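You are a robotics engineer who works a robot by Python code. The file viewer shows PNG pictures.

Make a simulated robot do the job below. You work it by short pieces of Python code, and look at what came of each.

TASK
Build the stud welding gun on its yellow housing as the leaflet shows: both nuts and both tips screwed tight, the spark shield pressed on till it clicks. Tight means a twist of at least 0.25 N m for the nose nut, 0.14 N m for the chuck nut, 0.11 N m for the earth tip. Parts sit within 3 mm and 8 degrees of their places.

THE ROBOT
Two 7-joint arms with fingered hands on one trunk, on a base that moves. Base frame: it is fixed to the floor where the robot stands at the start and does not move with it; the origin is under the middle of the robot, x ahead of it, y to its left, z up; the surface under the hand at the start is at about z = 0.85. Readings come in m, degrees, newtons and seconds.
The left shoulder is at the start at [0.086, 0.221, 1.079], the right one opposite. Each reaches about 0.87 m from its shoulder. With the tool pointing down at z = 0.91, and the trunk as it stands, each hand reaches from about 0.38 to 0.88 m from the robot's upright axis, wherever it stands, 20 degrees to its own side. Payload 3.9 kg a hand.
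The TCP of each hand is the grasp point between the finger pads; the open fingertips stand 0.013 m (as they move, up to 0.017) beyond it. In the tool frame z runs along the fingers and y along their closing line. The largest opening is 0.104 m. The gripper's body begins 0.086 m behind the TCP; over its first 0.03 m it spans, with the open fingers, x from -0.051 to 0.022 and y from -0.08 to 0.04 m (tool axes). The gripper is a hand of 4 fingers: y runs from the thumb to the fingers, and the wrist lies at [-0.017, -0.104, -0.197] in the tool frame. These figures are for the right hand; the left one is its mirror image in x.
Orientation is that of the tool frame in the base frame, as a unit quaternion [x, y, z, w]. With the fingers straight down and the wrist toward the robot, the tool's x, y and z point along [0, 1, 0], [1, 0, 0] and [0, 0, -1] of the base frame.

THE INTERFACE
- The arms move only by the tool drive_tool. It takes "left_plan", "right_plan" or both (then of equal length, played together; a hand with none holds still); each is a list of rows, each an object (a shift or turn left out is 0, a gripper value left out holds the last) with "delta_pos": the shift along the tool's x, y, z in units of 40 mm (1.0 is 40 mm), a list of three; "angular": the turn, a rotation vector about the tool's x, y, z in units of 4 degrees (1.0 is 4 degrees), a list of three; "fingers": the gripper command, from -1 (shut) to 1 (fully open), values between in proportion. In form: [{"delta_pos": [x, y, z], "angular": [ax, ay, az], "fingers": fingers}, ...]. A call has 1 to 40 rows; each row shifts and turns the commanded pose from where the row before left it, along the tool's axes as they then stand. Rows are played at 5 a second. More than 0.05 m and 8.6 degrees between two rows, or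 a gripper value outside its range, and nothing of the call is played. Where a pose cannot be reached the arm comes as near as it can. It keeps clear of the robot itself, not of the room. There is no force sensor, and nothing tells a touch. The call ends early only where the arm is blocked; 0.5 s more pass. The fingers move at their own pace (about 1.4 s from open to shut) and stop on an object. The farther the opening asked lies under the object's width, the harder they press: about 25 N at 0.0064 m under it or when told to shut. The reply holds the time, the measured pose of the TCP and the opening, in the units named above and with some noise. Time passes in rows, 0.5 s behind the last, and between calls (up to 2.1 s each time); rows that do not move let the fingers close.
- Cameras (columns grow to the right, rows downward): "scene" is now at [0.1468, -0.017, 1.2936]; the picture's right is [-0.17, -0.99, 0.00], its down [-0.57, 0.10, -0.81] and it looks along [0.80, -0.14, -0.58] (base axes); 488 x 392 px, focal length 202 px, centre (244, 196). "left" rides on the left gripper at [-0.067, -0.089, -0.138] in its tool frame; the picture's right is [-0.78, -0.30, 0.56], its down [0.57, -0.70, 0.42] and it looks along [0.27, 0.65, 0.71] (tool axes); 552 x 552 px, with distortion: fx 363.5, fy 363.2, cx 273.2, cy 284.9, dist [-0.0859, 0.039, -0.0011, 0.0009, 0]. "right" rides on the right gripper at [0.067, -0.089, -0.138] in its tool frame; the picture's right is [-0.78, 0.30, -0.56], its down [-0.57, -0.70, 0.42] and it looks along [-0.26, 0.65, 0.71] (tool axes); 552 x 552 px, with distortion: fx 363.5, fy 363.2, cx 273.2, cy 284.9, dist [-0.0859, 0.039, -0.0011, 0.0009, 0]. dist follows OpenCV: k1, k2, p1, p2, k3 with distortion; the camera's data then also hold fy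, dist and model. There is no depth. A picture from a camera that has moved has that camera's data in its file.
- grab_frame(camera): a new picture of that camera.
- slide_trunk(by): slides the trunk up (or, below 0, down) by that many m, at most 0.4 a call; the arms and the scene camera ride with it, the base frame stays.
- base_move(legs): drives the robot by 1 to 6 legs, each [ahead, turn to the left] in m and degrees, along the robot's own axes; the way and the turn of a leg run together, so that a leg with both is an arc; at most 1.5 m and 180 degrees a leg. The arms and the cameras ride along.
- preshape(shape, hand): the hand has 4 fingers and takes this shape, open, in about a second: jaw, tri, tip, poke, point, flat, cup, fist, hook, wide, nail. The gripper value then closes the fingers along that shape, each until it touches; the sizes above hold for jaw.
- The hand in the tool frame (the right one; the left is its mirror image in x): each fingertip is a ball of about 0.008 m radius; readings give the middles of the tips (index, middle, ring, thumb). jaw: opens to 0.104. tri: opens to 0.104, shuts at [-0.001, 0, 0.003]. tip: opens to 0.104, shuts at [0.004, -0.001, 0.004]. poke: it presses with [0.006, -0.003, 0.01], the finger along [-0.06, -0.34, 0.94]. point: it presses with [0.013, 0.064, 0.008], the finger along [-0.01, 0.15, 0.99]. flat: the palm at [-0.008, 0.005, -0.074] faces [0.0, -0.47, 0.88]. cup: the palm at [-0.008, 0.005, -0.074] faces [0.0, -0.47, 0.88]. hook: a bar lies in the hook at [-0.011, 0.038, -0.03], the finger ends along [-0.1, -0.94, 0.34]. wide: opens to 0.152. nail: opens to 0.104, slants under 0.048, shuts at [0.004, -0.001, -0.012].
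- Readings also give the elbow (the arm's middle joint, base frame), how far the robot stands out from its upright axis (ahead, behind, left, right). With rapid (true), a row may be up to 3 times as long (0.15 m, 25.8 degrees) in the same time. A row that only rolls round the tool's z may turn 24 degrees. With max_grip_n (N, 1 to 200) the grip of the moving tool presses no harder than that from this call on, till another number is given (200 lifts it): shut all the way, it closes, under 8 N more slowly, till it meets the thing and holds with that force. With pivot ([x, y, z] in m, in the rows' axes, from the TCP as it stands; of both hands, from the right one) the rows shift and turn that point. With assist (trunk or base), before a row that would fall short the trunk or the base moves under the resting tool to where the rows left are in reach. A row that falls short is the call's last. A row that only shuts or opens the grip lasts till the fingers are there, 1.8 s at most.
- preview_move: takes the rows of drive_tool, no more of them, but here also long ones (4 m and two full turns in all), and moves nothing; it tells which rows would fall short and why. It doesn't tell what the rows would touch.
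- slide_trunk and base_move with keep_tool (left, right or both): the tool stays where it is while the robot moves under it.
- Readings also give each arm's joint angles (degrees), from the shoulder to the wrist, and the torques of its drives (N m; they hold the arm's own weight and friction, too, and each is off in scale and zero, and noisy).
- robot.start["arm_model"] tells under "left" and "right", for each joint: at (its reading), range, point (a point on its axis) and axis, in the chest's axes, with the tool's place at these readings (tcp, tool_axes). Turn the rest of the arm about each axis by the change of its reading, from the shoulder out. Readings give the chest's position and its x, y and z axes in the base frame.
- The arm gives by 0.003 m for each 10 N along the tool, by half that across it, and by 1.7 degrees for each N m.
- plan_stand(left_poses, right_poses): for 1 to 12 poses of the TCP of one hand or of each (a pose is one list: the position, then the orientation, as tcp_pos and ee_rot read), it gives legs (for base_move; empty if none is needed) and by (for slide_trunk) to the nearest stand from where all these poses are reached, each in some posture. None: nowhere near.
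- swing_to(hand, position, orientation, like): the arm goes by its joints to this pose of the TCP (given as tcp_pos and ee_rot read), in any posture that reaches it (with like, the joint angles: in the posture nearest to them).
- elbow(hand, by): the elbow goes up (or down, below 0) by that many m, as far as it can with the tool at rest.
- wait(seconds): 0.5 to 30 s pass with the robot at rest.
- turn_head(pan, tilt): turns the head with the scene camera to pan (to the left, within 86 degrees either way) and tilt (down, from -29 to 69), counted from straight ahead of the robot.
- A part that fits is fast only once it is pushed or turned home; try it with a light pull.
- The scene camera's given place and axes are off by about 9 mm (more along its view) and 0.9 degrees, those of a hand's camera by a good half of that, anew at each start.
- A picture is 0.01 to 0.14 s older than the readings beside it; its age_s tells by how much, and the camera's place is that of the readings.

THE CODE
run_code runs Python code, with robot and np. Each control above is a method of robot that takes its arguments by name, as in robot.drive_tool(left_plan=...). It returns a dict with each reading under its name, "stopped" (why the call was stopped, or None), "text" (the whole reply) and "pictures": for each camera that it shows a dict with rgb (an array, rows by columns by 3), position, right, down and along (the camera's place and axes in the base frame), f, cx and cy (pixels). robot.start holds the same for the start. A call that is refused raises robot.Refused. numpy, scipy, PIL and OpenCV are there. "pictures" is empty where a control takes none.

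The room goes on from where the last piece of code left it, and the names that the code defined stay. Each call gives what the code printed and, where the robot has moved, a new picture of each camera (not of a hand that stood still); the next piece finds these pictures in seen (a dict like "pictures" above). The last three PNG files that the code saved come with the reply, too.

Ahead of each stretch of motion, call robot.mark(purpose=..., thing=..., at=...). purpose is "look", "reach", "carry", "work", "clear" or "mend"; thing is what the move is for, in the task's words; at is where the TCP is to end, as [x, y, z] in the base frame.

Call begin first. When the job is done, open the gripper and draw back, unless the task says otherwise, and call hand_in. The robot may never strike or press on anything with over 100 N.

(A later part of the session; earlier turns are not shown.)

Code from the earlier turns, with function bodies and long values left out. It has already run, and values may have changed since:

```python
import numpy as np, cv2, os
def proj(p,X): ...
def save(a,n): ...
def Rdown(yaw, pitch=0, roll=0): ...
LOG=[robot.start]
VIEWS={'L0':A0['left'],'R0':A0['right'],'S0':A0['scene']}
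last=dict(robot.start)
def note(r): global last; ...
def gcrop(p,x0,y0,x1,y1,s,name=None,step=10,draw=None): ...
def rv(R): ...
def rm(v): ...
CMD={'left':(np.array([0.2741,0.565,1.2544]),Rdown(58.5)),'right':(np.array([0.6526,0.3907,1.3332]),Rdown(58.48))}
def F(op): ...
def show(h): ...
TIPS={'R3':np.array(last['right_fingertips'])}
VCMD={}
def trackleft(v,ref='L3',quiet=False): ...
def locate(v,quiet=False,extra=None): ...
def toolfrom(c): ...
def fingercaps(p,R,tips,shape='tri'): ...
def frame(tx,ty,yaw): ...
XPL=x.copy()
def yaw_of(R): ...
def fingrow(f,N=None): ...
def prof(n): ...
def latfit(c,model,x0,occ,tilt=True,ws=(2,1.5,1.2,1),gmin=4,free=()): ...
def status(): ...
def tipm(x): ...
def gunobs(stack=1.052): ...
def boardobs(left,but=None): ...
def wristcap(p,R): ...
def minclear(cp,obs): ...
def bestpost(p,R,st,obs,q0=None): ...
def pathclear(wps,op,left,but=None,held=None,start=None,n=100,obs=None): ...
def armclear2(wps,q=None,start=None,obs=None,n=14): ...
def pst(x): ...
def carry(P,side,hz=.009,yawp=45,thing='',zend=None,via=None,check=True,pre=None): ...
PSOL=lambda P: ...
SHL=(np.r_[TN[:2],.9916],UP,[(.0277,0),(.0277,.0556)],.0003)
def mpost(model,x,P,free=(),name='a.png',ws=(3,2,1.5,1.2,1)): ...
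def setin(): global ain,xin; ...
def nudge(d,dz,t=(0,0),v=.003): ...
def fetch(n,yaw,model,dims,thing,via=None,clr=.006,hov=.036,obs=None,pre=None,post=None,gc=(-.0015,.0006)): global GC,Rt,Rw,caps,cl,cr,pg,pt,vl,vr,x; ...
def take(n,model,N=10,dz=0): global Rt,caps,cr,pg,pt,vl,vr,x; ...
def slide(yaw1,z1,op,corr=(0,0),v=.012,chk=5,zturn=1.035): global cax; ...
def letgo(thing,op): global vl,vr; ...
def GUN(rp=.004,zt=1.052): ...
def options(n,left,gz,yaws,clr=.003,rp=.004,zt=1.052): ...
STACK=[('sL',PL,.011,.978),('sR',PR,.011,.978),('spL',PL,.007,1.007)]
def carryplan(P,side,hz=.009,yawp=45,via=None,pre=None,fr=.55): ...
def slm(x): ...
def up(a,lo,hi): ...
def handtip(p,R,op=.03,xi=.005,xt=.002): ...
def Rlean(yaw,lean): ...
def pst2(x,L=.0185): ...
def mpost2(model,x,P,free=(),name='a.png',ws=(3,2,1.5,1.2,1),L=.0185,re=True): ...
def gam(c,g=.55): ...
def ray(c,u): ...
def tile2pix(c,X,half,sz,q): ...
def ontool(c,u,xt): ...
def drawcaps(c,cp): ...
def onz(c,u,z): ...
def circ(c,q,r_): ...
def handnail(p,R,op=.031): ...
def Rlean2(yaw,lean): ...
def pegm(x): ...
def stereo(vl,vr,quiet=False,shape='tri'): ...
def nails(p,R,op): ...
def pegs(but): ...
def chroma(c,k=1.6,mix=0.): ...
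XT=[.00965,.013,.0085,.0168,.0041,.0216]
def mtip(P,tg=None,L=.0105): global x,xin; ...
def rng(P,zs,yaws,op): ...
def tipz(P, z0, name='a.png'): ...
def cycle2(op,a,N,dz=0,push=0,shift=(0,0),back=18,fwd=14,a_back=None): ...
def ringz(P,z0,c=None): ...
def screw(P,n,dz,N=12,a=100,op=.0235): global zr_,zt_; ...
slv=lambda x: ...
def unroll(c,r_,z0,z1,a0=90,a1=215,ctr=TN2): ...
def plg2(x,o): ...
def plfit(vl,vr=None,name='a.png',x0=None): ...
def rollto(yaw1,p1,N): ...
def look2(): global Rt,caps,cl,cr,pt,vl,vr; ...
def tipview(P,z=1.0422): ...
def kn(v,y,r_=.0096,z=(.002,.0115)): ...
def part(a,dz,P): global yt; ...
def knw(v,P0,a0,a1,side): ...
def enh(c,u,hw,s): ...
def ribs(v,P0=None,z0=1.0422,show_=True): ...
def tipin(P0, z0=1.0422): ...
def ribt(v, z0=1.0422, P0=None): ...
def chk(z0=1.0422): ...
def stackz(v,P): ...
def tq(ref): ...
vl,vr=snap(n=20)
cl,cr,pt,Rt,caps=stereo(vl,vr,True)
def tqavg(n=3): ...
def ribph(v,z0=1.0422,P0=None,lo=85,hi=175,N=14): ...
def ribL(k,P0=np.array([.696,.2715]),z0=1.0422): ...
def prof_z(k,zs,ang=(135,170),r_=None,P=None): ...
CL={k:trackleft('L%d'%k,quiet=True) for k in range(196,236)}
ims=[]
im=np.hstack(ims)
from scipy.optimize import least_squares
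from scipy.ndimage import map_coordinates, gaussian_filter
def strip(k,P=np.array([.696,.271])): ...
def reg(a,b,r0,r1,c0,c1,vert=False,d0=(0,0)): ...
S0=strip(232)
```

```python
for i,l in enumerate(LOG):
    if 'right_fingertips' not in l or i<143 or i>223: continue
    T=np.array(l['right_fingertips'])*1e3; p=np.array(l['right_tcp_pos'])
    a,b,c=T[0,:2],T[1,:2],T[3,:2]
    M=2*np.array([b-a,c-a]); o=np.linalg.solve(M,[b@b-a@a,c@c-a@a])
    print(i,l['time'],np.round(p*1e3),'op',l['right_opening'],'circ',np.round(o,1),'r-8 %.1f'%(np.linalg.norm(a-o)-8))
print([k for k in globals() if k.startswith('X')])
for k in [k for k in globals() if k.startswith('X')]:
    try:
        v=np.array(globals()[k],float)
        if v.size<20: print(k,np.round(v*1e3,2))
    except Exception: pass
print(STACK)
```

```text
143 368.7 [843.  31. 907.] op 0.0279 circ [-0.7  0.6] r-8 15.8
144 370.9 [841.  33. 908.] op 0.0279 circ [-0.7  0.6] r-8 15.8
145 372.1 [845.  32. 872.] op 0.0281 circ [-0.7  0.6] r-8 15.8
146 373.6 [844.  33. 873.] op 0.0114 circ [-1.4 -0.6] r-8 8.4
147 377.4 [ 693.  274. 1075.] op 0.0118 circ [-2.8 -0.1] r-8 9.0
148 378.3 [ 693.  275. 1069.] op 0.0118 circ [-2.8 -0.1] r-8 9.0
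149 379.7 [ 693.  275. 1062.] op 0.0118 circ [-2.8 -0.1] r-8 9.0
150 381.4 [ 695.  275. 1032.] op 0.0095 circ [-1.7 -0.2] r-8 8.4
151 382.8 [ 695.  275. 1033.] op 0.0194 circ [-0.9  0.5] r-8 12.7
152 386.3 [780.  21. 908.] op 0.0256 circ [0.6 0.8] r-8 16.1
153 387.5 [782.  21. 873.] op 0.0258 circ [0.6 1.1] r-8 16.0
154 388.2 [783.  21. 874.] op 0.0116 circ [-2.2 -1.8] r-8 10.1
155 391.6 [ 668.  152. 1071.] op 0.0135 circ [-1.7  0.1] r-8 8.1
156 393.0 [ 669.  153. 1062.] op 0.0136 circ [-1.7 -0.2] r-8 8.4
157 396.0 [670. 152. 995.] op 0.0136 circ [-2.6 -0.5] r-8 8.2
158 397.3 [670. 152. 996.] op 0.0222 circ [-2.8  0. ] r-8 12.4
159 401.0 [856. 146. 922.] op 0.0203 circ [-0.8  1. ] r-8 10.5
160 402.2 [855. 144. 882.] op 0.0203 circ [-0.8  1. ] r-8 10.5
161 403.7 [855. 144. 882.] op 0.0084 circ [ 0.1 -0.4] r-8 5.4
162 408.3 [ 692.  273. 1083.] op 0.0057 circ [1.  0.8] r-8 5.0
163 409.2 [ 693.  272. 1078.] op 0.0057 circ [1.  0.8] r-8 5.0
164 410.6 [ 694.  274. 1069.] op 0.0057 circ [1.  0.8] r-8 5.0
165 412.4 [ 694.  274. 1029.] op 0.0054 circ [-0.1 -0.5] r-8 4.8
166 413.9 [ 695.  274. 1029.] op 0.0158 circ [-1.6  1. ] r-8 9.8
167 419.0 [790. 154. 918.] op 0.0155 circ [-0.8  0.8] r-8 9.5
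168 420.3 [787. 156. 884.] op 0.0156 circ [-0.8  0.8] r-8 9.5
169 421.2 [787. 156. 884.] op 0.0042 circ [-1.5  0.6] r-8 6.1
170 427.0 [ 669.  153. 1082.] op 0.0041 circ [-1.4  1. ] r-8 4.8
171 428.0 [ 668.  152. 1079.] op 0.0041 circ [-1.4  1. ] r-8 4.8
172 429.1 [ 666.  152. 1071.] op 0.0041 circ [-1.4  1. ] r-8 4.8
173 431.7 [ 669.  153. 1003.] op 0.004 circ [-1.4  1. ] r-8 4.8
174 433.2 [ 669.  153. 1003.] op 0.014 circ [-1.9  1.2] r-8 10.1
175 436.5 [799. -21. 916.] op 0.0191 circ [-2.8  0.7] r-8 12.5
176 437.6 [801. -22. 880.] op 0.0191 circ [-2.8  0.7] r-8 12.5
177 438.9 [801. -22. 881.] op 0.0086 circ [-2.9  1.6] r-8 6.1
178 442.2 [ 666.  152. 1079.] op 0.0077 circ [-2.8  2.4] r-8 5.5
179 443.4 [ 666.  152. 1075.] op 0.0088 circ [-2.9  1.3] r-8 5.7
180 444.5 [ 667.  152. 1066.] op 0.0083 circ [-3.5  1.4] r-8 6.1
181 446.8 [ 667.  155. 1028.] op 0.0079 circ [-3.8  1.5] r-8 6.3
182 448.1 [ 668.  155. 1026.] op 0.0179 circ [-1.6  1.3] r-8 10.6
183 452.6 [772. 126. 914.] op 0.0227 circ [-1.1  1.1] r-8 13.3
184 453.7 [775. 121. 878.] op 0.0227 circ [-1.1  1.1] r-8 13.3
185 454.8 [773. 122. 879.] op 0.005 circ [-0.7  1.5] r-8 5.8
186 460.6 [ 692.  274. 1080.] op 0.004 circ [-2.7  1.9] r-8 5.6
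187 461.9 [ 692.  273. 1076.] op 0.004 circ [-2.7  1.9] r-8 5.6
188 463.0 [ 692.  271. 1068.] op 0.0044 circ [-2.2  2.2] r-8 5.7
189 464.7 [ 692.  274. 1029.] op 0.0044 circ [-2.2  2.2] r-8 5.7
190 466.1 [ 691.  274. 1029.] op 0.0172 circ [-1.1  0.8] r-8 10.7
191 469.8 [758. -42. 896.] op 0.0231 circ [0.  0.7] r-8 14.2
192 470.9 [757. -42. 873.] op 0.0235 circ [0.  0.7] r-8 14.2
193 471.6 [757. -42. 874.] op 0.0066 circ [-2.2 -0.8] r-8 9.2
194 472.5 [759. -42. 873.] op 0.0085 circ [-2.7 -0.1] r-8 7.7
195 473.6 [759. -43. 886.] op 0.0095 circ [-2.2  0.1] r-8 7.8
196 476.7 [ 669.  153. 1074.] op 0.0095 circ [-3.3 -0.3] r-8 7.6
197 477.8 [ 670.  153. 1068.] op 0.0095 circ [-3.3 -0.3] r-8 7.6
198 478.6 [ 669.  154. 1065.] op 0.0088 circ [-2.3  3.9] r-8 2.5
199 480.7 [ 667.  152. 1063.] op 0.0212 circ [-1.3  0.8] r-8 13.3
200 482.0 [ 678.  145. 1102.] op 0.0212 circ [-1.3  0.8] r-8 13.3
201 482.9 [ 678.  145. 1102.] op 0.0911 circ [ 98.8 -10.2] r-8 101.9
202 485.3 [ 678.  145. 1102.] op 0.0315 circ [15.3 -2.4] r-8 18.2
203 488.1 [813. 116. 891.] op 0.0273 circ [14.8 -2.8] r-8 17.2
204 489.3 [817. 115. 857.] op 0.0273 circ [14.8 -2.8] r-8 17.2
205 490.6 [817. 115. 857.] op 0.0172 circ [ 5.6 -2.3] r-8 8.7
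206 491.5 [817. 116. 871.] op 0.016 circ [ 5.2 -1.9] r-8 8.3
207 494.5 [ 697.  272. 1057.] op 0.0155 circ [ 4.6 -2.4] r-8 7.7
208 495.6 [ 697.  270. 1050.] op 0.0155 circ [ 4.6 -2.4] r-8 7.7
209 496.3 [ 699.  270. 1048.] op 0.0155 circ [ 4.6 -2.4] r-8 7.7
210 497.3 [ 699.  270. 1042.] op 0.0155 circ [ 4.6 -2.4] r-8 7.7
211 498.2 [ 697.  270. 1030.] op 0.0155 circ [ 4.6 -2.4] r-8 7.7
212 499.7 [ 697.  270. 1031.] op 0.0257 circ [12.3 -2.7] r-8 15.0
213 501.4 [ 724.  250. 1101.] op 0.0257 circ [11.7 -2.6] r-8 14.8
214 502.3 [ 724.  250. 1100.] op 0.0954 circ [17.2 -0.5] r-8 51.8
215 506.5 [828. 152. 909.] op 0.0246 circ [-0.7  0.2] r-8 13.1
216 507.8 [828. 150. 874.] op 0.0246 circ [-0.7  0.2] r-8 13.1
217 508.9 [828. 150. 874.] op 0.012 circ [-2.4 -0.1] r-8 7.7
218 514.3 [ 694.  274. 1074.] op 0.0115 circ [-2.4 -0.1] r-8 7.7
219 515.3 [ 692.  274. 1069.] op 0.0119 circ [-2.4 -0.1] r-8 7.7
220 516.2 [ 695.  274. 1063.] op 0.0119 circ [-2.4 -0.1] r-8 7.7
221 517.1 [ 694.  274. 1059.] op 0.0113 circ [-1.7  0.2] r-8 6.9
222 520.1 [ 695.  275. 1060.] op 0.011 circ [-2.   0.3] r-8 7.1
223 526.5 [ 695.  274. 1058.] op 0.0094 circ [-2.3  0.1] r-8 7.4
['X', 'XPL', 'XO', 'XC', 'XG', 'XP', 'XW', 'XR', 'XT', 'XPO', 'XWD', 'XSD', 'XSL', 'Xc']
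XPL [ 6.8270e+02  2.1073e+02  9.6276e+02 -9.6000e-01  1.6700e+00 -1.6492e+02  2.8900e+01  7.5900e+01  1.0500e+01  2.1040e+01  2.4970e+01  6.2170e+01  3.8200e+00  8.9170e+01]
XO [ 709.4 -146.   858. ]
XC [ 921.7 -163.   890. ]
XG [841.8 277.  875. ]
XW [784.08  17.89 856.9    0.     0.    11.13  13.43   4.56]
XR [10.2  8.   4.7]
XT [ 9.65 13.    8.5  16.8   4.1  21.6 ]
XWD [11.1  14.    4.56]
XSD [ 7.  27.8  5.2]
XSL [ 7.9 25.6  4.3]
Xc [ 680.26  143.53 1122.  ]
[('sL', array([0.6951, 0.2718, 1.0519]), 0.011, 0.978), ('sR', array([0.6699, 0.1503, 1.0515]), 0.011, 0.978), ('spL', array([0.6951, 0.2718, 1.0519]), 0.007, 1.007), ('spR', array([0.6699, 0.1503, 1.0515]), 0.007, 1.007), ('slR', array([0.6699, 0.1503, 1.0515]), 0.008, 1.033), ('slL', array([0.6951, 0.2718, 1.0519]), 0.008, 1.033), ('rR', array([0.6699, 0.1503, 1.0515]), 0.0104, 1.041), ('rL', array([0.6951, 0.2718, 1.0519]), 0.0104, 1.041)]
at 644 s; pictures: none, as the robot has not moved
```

```python
import io,contextlib
zb={199:4.1,200:3.5,201:3.2,202:2.85,203:2.5,204:2.2,205:1.85,206:1.5,207:1.15,208:.8,209:.45,210:.1}
DATA=[]
for k in list(range(199,214))+[216,219,220,223,224,227,228,231,233,234]:
    try:
        with contextlib.redirect_stdout(io.StringIO()):
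            y=plfit('L%d'%k,'R%d'%k,name='c.png',x0=np.r_[XPL[:5],np.radians(-11.8),XPL[6:]])
            c2=locate('R%d'%k,quiet=True); p_,R_=toolfrom(c2)
        Rp=frame(*y[3:6]); P=y[:3]+Rp@[0,y[11],y[13]]
        T=TIPS['R%d'%k][[0,1,3]]@R_.T+p_; z0=1.0423+zb.get(k,0)*1e-3
        rr=np.linalg.norm(T[:,:2]-P[:2],axis=1)*1e3; zz=(T[:,2]-z0)*1e3
        DATA.append((k,rr,zz)); print(k,'plate %.1f'%np.degrees(y[5]),'post in tool',np.round(R_.T@(P-p_)*1e3,1)[:2],'off cmd(tool)',np.round(R_.T@(p_-VCMD['R%d'%k][0])*1e3,1),'r',np.round(rr,1),'z',np.round(zz,1))
    except Exception as e: print(k,e)
```

```text
199 plate -11.7 post in tool [-1.7  0.3] off cmd(tool) [ 1.5 -0.9 -1.1] r [14.8 14.8 15.1] z [ 8.2  8.4 10.7]
200 plate -11.4 post in tool [-1.1  0.7] off cmd(tool) [-1.1 -1.4 -0.9] r [14.2 15.3 15.3] z [8.5 9.8 8.8]
201 plate -11.5 post in tool [-1.6  0.7] off cmd(tool) [-0.1 -0.8 -0.4] r [14.5 15.3 16. ] z [7.9 9.1 8.4]
202 plate -11.3 post in tool [-1.1  0.9] off cmd(tool) [-0.7 -1.   0.7] r [15.4 15.  15.1] z [6.9 8.7 9.2]
203 plate -11.3 post in tool [-1.2  0.8] off cmd(tool) [-0.7 -0.9  1. ] r [15.1 15.1 15.4] z [6.4 8.4 7.7]
204 plate -11.2 post in tool [-1.3  0.1] off cmd(tool) [-0.5 -0.2  0.4] r [15.  13.3 16.7] z [ 9.4  8.2 10.1]
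205 plate -10.6 post in tool [-1.2 -0.9] off cmd(tool) [-1.1 -0.1  0.4] r [14.5 14.7 15.7] z [ 6.2  9.6 10. ]
206 plate -10.6 post in tool [-1.1  0.2] off cmd(tool) [-1.  -1.   0.4] r [14.7 14.  15.4] z [7.9 9.5 9. ]
207 plate -10.6 post in tool [-0.7 -0.1] off cmd(tool) [-1.5 -0.8  0.6] r [14.7 14.5 15.2] z [7.8 9.2 8.8]
208 plate -11.4 post in tool [-0.9  0.8] off cmd(tool) [-0.7 -0.7  0.4] r [15.3 14.5 14.6] z [7.8 7.4 8. ]
209 plate -11.7 post in tool [-1.2  1.4] off cmd(tool) [-0.7 -0.9  0.3] r [15.  14.3 15.7] z [7.9 7.4 8.6]
210 plate -10.7 post in tool [-1.4 -0.2] off cmd(tool) [-1.  -0.7  0.5] r [15.7 14.7 16.1] z [6.4 7.2 9. ]
211 plate -12.9 post in tool [-0.7  5.2] off cmd(tool) [-0.2 -3.6 -2.6] r [11.9 17.1 11.6] z [ 9.  18.7 13.2]
212 plate -11.4 post in tool [-6.5 -0.4] off cmd(tool) [ 2.8 -0.7 -5.2] r [13.2 11.9  8.1] z [16.3 12.2 16.5]
213 plate -12.9 post in tool [-3.   5.9] off cmd(tool) [ 1.6 -4.1 -5.9] r [11.9 15.2 11.4] z [11.5 19.5 16.3]
216 plate -11.1 post in tool [-0.4 -0.3] off cmd(tool) [ 2.  -0.6 -1.4] r [13.4 14.2  9.2] z [ 8.6 10.1 11.4]
219 plate -10.5 post in tool [-1.3  0.4] off cmd(tool) [ 1.1 -1.4 -0.7] r [15.2 15.  12.6] z [8.8 8.2 9.7]
220 plate -13.1 post in tool [-6.7  3.5] off cmd(tool) [ 4.  -2.9 -3.1] r [16.5  9.3 14.7] z [11.1  9.3 12.7]
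223 plate -13.1 post in tool [-0.5  1.1] off cmd(tool) [ 0.1 -2.6 -1.1] r [13.1 14.3 12.1] z [9.6 7.8 9.8]
224 plate -12.7 post in tool [1.1 1.2] off cmd(tool) [-1.5 -3.2 -0.5] r [14.3 14.6  9.7] z [ 7.7  8.1 10.5]
227 plate -12.7 post in tool [-1. -0.] off cmd(tool) [ 1.3 -0.8 -0.4] r [15.2 15.6 15.4] z [7.4 8.2 8.7]
228 plate -13.1 post in tool [-1.5  0.9] off cmd(tool) [ 0.5 -2.3 -0.6] r [10.4 14.5 11.6] z [9.  8.  9.8]
231 plate -11.6 post in tool [-5.4  1.8] off cmd(tool) [ 5.  -0.9 -3.8] r [16.9 10.7 16. ] z [12.3 12.4 14.1]
233 plate -11.8 post in tool [-2.6  0.7] off cmd(tool) [ 2.2 -1.7 -0.2] r [15.1 14.4 13.6] z [ 8.7  8.8 10. ]
234 plate -13.2 post in tool [-3.1  2.8] off cmd(tool) [ 1.  -2.6 -0.2] r [13.1 11.4 12.1] z [8.6 8.  9.9]
at 644 s; pictures: c.png
```

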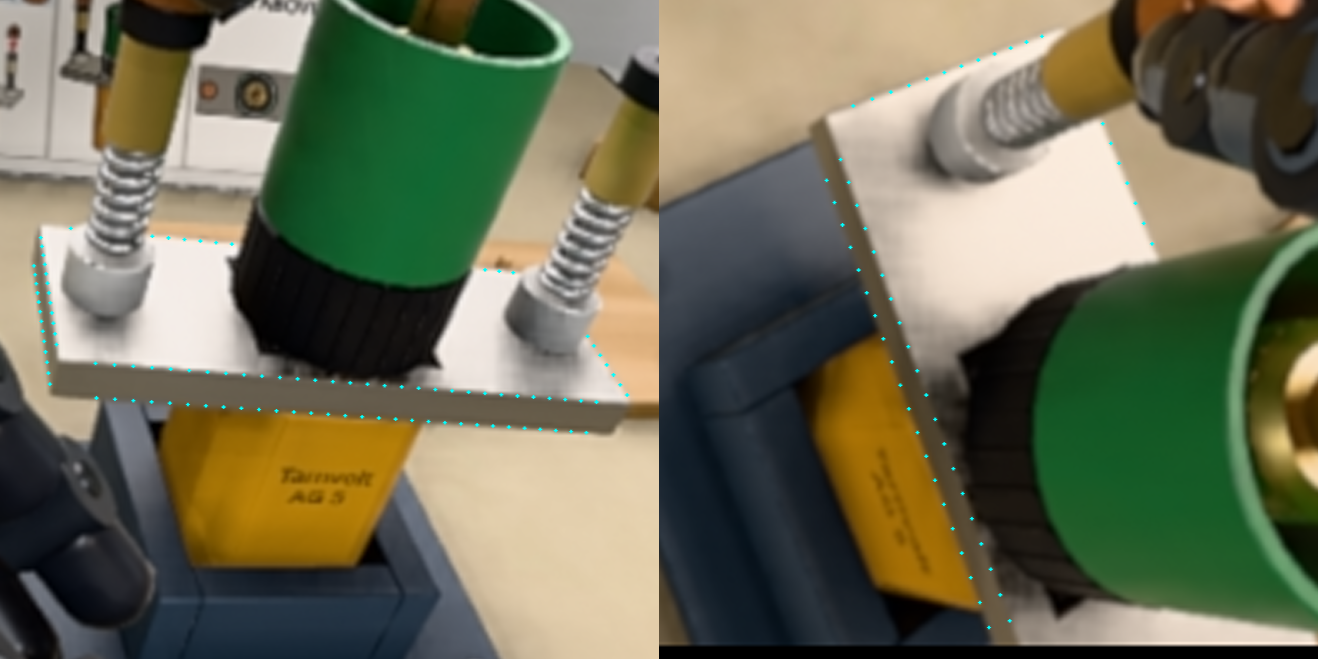

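```python
import linecache,re
s=''
for i,l in enumerate(LOG):
    if 'right_fingertips' not in l or not (50<=i<=80 or 103<=i<=142 or i>=217): continue
    T=np.array(l['right_fingertips'])*1e3; a,b,c=T[0,:2],T[1,:2],T[3,:2]
    o=np.linalg.solve(2*np.array([b-a,c-a]),[b@b-a@a,c@c-a@a]); s+='%d:%.1f '%(i,np.linalg.norm(a-o)-8)
print(s)
print(LOG[128]['text'][:1500])
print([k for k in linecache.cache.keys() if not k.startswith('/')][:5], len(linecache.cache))
```

```text
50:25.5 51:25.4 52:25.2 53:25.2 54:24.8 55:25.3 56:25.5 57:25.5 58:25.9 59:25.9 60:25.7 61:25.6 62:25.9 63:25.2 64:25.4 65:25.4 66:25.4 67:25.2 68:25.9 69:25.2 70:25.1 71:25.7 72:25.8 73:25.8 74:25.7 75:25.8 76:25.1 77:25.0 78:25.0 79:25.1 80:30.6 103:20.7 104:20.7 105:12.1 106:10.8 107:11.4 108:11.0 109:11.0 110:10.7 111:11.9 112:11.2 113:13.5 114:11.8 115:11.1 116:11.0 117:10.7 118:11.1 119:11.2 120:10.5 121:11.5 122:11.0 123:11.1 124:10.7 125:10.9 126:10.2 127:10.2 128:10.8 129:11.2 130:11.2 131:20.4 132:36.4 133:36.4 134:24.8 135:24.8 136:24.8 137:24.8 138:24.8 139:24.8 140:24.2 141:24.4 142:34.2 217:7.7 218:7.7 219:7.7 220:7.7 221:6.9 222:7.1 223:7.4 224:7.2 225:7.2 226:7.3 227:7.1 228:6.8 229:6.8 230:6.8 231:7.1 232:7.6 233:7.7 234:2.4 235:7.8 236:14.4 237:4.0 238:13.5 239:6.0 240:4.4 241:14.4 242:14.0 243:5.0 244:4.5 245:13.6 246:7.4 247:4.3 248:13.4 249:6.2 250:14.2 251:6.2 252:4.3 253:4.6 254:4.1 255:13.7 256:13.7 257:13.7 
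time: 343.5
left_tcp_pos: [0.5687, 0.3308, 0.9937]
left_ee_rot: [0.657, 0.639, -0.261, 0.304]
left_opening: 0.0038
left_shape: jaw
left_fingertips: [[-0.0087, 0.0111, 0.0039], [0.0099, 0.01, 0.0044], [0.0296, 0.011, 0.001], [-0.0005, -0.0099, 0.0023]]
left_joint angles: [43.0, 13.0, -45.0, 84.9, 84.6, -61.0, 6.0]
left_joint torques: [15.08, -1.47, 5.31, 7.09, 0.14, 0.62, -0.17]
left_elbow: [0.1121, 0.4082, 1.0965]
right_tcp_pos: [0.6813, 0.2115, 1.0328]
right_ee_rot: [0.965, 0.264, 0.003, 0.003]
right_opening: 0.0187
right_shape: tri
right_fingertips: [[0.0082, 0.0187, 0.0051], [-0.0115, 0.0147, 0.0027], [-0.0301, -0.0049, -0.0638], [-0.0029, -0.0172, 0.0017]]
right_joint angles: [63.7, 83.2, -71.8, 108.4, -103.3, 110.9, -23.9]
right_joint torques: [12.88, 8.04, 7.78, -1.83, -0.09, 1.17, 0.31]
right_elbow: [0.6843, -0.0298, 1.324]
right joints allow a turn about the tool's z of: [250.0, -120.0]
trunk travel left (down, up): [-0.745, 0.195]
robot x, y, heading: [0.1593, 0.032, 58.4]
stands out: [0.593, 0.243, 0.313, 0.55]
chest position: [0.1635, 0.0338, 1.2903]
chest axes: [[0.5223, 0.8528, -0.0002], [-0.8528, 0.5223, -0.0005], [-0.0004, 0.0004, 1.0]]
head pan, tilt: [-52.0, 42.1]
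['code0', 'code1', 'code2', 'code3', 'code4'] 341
at 644 s; pictures: none, as the robot has not moved
```

```python
ks=sorted([k for k in linecache.cache if re.fullmatch(r'code\d+',k)],key=lambda k:int(k[4:]))
print(len(ks),ks[-1])
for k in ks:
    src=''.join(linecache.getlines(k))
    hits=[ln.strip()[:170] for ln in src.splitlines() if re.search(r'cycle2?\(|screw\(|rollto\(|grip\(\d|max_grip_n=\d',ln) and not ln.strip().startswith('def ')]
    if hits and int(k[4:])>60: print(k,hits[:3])
```

```text
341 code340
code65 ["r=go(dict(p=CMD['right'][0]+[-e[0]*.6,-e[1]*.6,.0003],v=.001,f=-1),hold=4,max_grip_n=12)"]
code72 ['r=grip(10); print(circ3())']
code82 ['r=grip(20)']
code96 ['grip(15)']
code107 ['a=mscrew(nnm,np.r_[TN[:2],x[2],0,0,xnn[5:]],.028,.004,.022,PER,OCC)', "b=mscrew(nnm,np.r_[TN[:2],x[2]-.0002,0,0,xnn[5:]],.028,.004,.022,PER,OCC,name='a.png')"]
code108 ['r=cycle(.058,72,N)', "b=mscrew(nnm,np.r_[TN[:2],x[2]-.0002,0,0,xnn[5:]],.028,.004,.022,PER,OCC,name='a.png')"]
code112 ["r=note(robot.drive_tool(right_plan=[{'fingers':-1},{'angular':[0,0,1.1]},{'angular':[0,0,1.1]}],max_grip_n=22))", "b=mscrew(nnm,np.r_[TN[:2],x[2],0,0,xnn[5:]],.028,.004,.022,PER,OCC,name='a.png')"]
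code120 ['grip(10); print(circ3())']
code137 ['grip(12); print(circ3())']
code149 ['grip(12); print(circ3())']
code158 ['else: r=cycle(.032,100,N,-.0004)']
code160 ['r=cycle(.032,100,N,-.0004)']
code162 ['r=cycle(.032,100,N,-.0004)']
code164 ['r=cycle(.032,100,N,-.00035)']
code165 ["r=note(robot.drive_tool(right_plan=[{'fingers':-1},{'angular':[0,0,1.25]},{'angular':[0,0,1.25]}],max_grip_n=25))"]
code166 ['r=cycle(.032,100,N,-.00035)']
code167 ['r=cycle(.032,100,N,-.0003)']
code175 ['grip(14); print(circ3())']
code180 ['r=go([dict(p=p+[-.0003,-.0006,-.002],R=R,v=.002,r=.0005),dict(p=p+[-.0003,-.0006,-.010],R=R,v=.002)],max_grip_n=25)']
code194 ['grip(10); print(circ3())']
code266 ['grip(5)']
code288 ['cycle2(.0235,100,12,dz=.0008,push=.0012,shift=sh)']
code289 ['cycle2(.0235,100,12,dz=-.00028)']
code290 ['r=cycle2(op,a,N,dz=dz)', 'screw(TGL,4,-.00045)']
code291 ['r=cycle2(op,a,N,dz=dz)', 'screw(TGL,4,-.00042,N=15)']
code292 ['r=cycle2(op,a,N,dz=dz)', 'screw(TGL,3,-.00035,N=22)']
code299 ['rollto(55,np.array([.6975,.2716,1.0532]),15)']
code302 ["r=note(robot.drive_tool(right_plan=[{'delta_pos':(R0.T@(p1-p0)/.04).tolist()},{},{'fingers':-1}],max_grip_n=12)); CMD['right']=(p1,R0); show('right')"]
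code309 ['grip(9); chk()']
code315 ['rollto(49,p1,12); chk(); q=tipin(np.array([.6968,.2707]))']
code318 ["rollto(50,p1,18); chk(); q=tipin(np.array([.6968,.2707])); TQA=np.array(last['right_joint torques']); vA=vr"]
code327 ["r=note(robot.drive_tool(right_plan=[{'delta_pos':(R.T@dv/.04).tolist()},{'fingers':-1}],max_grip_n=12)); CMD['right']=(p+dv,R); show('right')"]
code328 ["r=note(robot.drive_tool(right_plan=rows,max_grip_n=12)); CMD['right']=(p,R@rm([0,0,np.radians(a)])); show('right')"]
at 644 s; pictures: none, as the robot has not moved
```

```python
def circ():
    T=np.array(last['right_fingertips'])*1e3; a,b,c=T[0,:2],T[1,:2],T[3,:2]
    o=np.linalg.solve(2*np.array([b-a,c-a]),[b@b-a@a,c@c-a@a]); return np.round(o,1),round(np.linalg.norm(a-o)-8,1)
def rollto2(yaw1,p1,op,N):
    p,R=CMD['right']; ab=yaw1-yaw_of(R); n=int(np.ceil(abs(ab)/18))+1; R1=R@rm([0,0,-np.radians(ab)])
    w=np.diff(np.r_[0,prof(n)]); rows=[]; Rk=R
    for s in w:
        rows.append({'angular':[0,0,float(-ab*s/4)],'delta_pos':(Rk.T@((p1-p)*s)/.04).tolist()}); Rk=Rk@rm([0,0,-np.radians(ab*s)])
    rows+=[{},{'fingers':F(op)}]
    r=note(robot.drive_tool(right_plan=rows,max_grip_n=N)); CMD['right']=(np.array(p1),R1); show('right'); return r
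SP=[]
def spark(P0,z0=1.0422):
    a,l1,i2=latfit(chroma(cl),tipm,np.r_[P0,z0,0,0,XT],([SHL],caps),ws=(3,2,1.5,1.2,1),tilt=False)
    d=cl['position'][:2]-a[:2]; ac=round(np.degrees(np.arctan2(d[1],d[0])),-1); a0=ac-60
    u=unroll(cl,.0096,a[2]+.0005,a[2]+.0165,a0,a0+130,ctr=a[:2]).mean(2)[:80,:1290]; un=u/(cv2.GaussianBlur(u,(0,0),sigmaX=90,sigmaY=1)+3)
    im=np.ascontiguousarray(np.clip(128+(un-.97)*900,0,255).astype(np.uint8)); cv2.putText(im,'%s yaw %.0f'%(vl,yaw_of(Rt)),(3,70),0,.6,255,2)
    bar=np.full((6,1290),255,np.uint8); bar[:,::100]=0; bar[:,1::100]=0; SP.append(np.vstack([im,bar]))
    save(np.dstack([np.vstack(SP[-8:])]*3),'b.png'); print('tip z %.2f'%(a[2]*1e3),'circ',circ())
    u=proj(cl,np.r_[P0,1.052]); u2=proj(cr,np.r_[P0,1.055])
    save(np.hstack([gcrop(gam(cl,.55),u[0]-55,u[1]-55,u[0]+55,u[1]+55,4),gcrop(gam(cr,.55),u2[0]-55,u2[1]-55,u2[0]+55,u2[1]+55,4)]),'a.png')
PLn=np.array([.696,.271]); spark(PLn)
p1=np.r_[np.array([.6958,.2711])-(Rdown(55)@[-.0012,.0002,0])[:2]+[.0018,-.0003],1.0540]; print(p1, F(.0095))
robot.mark(purpose='work',thing='earth tip',at=p1.tolist())
rollto2(55,p1,.0095,14); look2(); status(); spark(PLn)
```

```text
tip z 1042.35 circ (array([-2.2,  0.5]), np.float64(13.7))
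[0.6965023  0.27132446 1.054     ] -0.8173076923076923
right t 646.1 tcp [0.6945 0.2723 1.0556] off mm [-2.   1.   1.6] rot [-0.14 -0.44  0.2 ] open 0.0115 q [70.1, 98.9, -81.4, 109.8, -106.3, 42.0, -137.7] trunk 1.2966
   tips [[7.7, 12.6, 3.3], [-11.3, 12.0, 3.4], [-29.4, -7.2, -60.9], [-0.3, -10.9, 2.5]] tq [12.08, 6.98, 8.87, -2.21, 0.28, -0.62, 0.1]
tool-cmd [-2.29  0.22 -0.39] [-0.1  -0.54  0.13]
  t 646.1 tips x [  7.7 -11.3  -0.3] y [ 12.6  12.  -10.9] yaw lag 0.13 tq [-2.21, 0.28, -0.62, 0.1] dz -0.4
tip z 1042.13 circ (array([-1.5,  2.6]), np.float64(5.6))
at 646 s; pictures: scene, right, b.png, a.png
```

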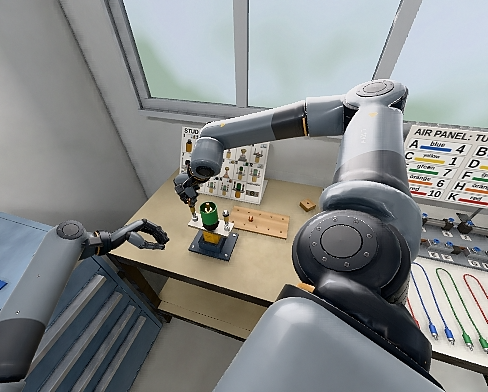

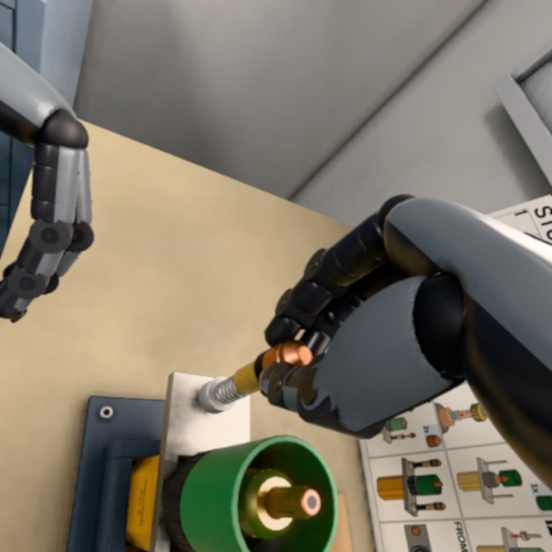

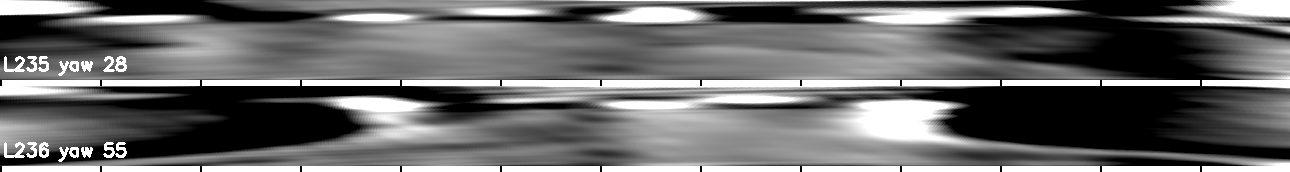

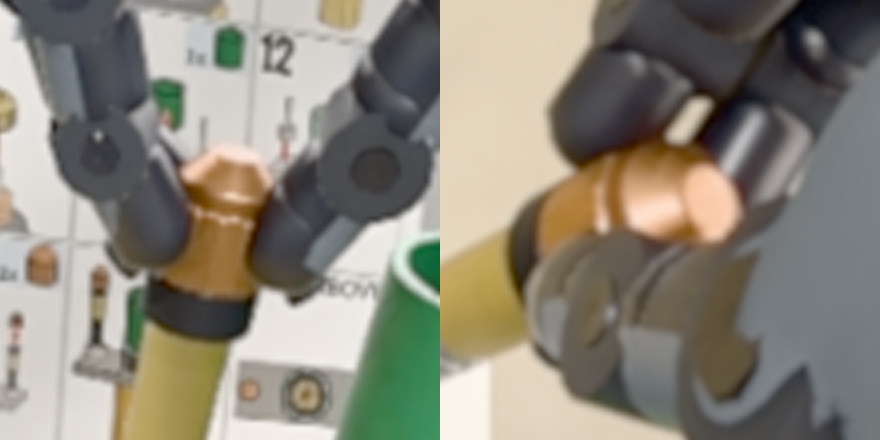

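```python
rows=[]
for k in [199,227,236]:
    c1=trackleft('L%d'%k,quiet=True); c2=locate('R%d'%k,quiet=True); p_,R_=toolfrom(c2)
    T=TIPS['R%d'%k][[0,1,3]]@R_.T+p_
    u=proj(c1,np.array([.696,.271,1.055]))
    a=enh(gam(c1,.6),u,42,7)
    for q in proj(c1,T): cv2.circle(a,(int((q[0]-u[0]+42)*7),int((q[1]-u[1]+42)*7)),3,(0,255,255),-1)
    rows.append(a)
save(np.hstack(rows),'a.png')
y=plfit(vl,vr,name='c.png',x0=np.r_[XPL[:5],np.radians(-12),XPL[6:]]); P=y[:3]+frame(*y[3:6])@[0,y[11],y[13]]; print(Rt.T@(P-pt)*1e3)
```

```text
L236 centre [682.85 210.2  962.73] tilt/yaw [  0.12  -0.16 -12.99] posts [ 697.01  270.54 1052.04] [ 669.06  149.37 1051.77]
[-2.8555881   0.76674208  1.59940631]
at 646 s; pictures: a.png, c.png
```

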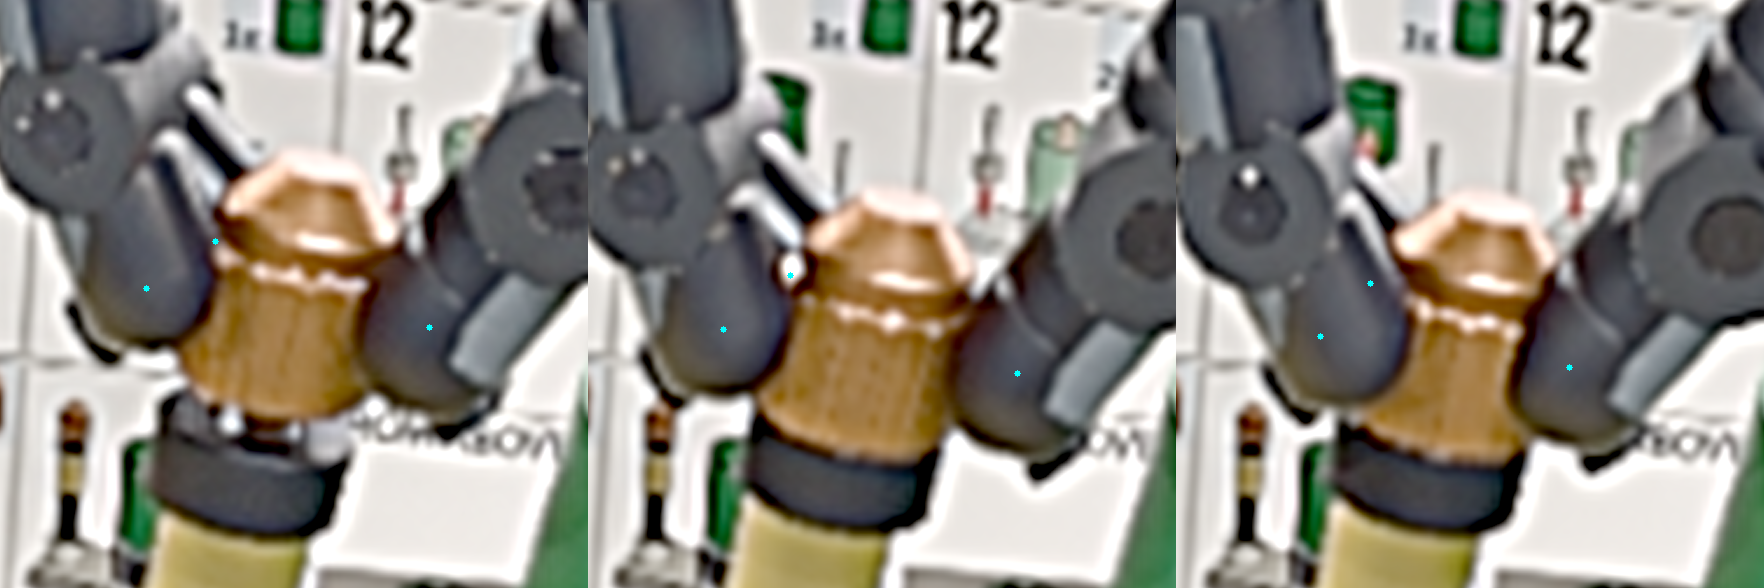

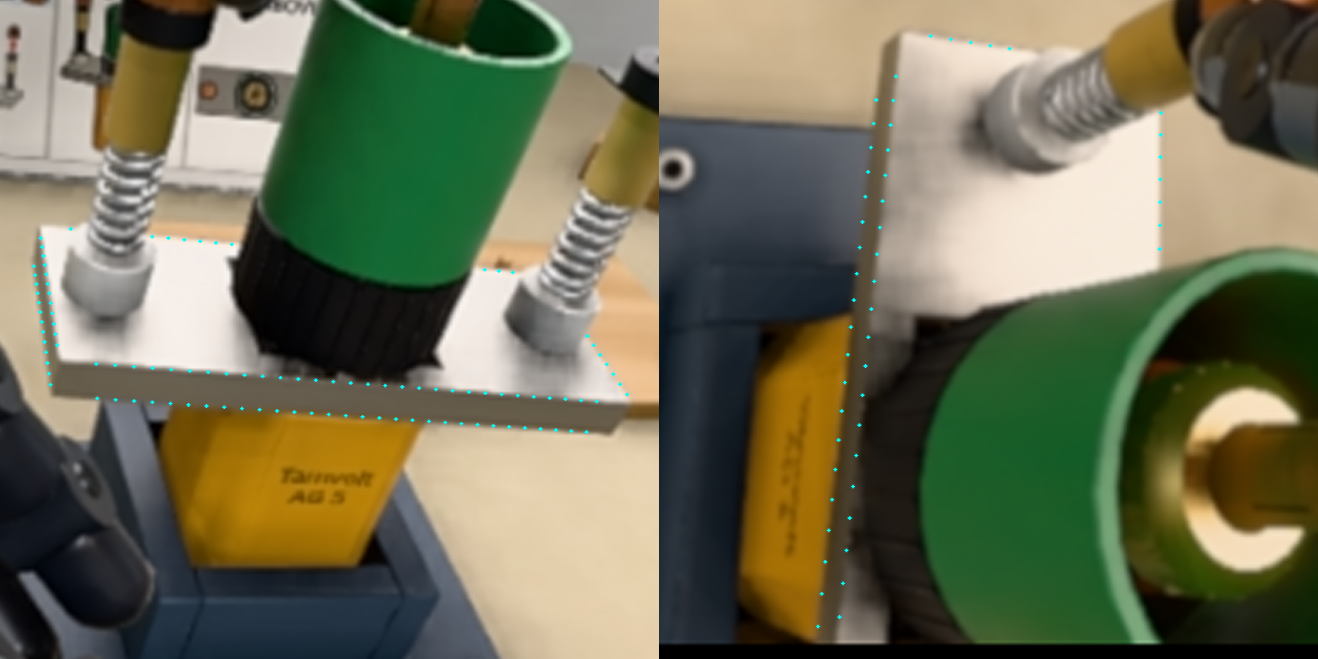

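```python
r=note(robot.wait(seconds=.5)); print(circ(),np.round(np.array(last['right_fingertips'])[[0,1,3]]*1e3,1).tolist(),last['right_opening'],last['right_joint torques'])
r=fingrow(F(.0095),N=5); print(circ(),np.round(np.array(last['right_fingertips'])[[0,1,3]]*1e3,1).tolist(),last['right_opening'],last['right_joint torques'])
look2(); status(); spark(PLn)
```

```text
(array([-2.,  2.]), np.float64(6.3)) [[7.7, 12.6, 3.3], [-11.3, 12.9, 3.1], [-0.2, -12.2, 2.4]] 0.0111 [11.86, 6.38, 8.87, -2.58, 0.41, -0.57, 0.03]
(array([-2.,  2.]), np.float64(6.3)) [[7.7, 12.6, 3.3], [-11.3, 12.9, 3.1], [-0.2, -12.2, 2.4]] 0.0117 [11.77, 6.84, 8.86, -2.11, 0.32, -0.49, 0.03]
tool-cmd [-2.39  0.62 -0.25] [-0.14 -0.5   0.1 ]
  t 647.3 tips x [  7.7 -11.3  -0.2] y [ 12.6  12.9 -12.2] yaw lag 0.10 tq [-2.11, 0.32, -0.49, 0.03] dz -0.3
tip z 1042.33 circ (array([-2.,  2.]), np.float64(6.3))
at 647 s; pictures: scene, b.png, a.png
```

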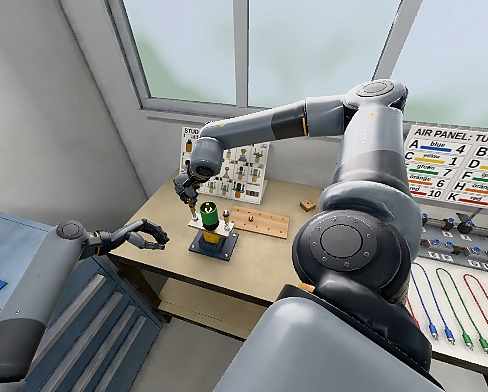

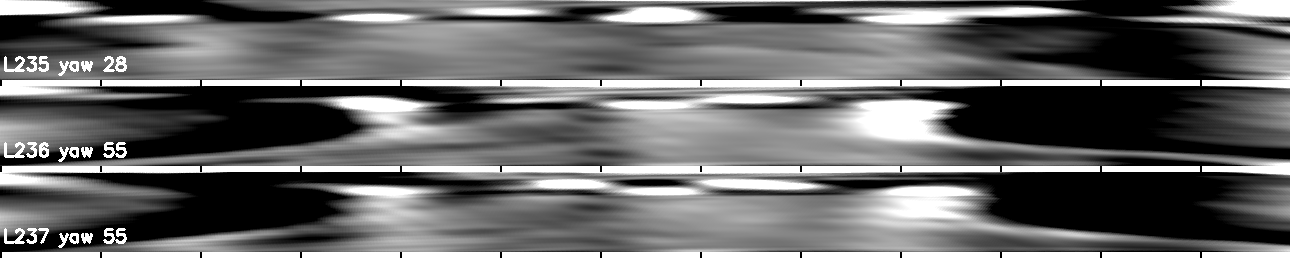

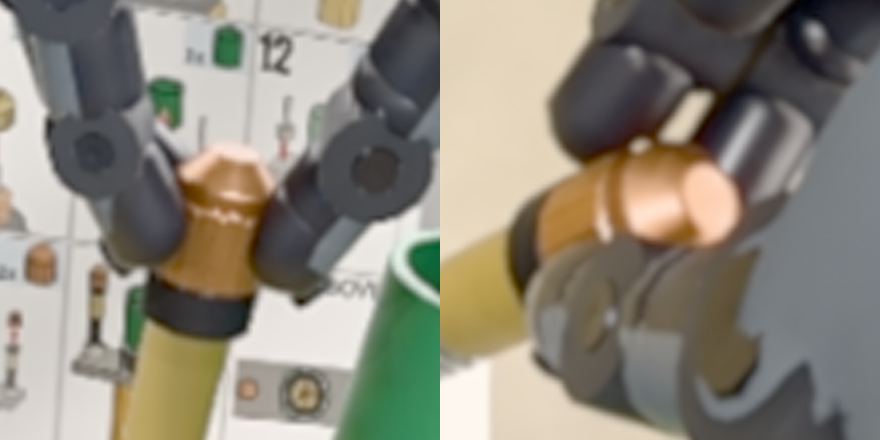

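```python
def twist(a,dz=0,op=.0095,N=14,pre=False,step=9):
    p,R=CMD['right']; n=int(np.ceil(a/step))+1; c=np.array([-.0012,.0004,0])
    rows=[{'fingers':F(op)}] if pre else []
    ax=p+R@c; pk,Rk=p,R
    for s in prof(n):
        R1=R@rm([0,0,np.radians(a*s)]); p1=ax-R1@c+[0,0,dz*s]
        rows.append({'delta_pos':(Rk.T@(p1-pk)/.04).tolist(),'angular':(np.degrees(rv(Rk.T@R1))/4).tolist()}); pk,Rk=p1,R1
    r=note(robot.drive_tool(right_plan=rows,max_grip_n=N)); CMD['right']=(pk,Rk); show('right'); return r
twist(39,-.00013,pre=True); look2(); status(); spark(PLn)
```

```text
right t 649.2 tcp [0.6953 0.2741 1.0542] off mm [-1.7  2.1  0.3] rot [ 0.18 -0.14  0.17] open 0.0112 q [76.7, 88.6, -82.5, 110.7, -120.6, 72.4, -89.8] trunk 1.2961
   tips [[7.7, 12.6, 3.3], [-11.3, 12.9, 3.1], [-30.1, -5.2, -63.1], [-1.7, -12.4, 2.2]] tq [12.24, 6.01, 8.08, -2.41, -0.13, 0.39, 0.0]
tool-cmd [-2.07  1.42  0.05] [ 0.11 -0.3   0.09]
  t 649.2 tips x [  7.7 -11.3  -1.7] y [ 12.6  12.9 -12.4] yaw lag 0.09 tq [-2.41, -0.13, 0.39, 0.0] dz 0.1
tip z 1042.09 circ (array([-2.,  2.]), np.float64(6.4))
at 649 s; pictures: scene, right, b.png, a.png
```

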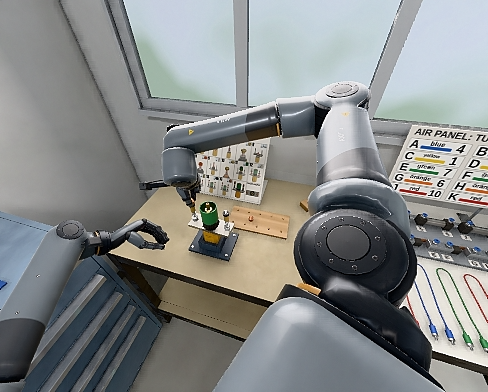

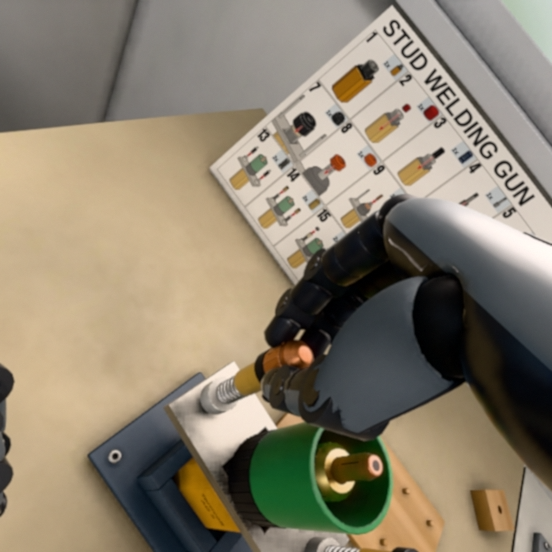

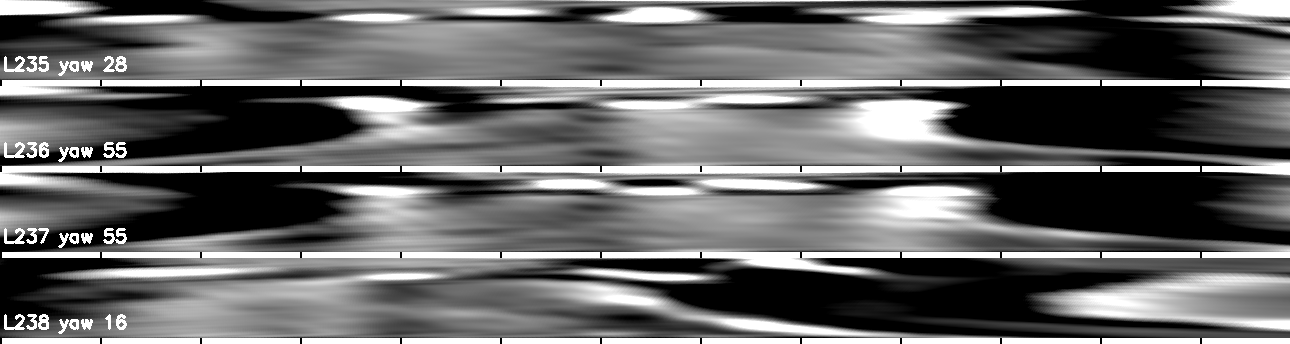

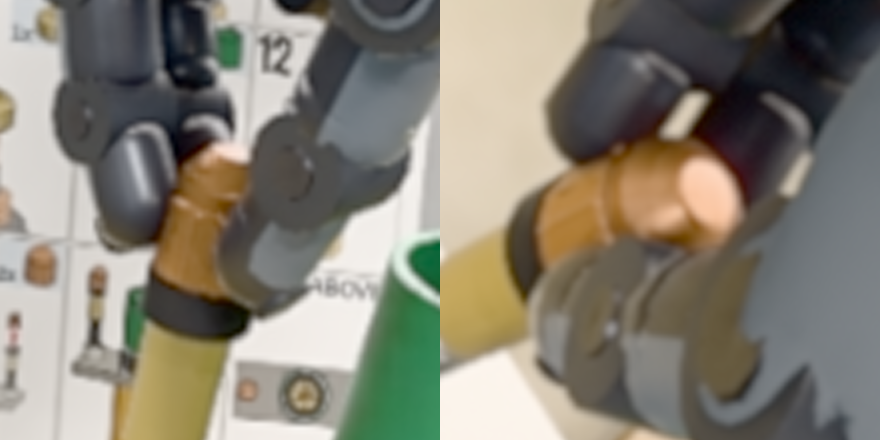

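```python
ims=[]
for k in [235,236,237,238]:
    u,a0,y=ribph('R%d'%k); un=u/(cv2.GaussianBlur(u,(0,0),sigmaX=70,sigmaY=1)+3)
    im=np.ascontiguousarray(np.clip(128+(un-.97)*1100,0,255).astype(np.uint8)); cv2.putText(im,'%d a0 %.1f'%(k,a0%360),(3,20),0,.6,255,2); ims.append(im[:, :1000]); print(k,u.shape,np.round(y[:3]*1e3,2))
    bar=np.full((6,1000),255,np.uint8); bar[:,::100]=0; bar[:,1::100]=0; ims.append(bar)
save(np.dstack([np.vstack(ims)]*3),'a.png')
save(np.hstack([enh(VIEWS['R%d'%k],np.array([285,362]),36,7) for k in (236,237,238)]),'b.png')
y=plfit(vl,vr,name=None,x0=np.r_[XPL[:5],np.radians(-12),XPL[6:]]); P=y[:3]+frame(*y[3:6])@[0,y[11],y[13]]; print(Rt.T@(P-pt)*1e3)
```

```text
235 (55, 1500) [ 696.53  271.32 1042.39]
236 (55, 1500) [ 696.13  271.32 1042.2 ]
237 (55, 1500) [ 696.15  271.3  1042.23]
238 (55, 1500) [ 697.2   271.17 1042.29]
L238 centre [682.66 210.31 963.07] tilt/yaw [  0.08  -0.06 -13.18] posts [ 696.97  270.75 1052.28] [ 668.61  149.68 1052.2 ]
[-3.13851419  1.21058454  1.64182683]
at 649 s; pictures: a.png, b.png
```

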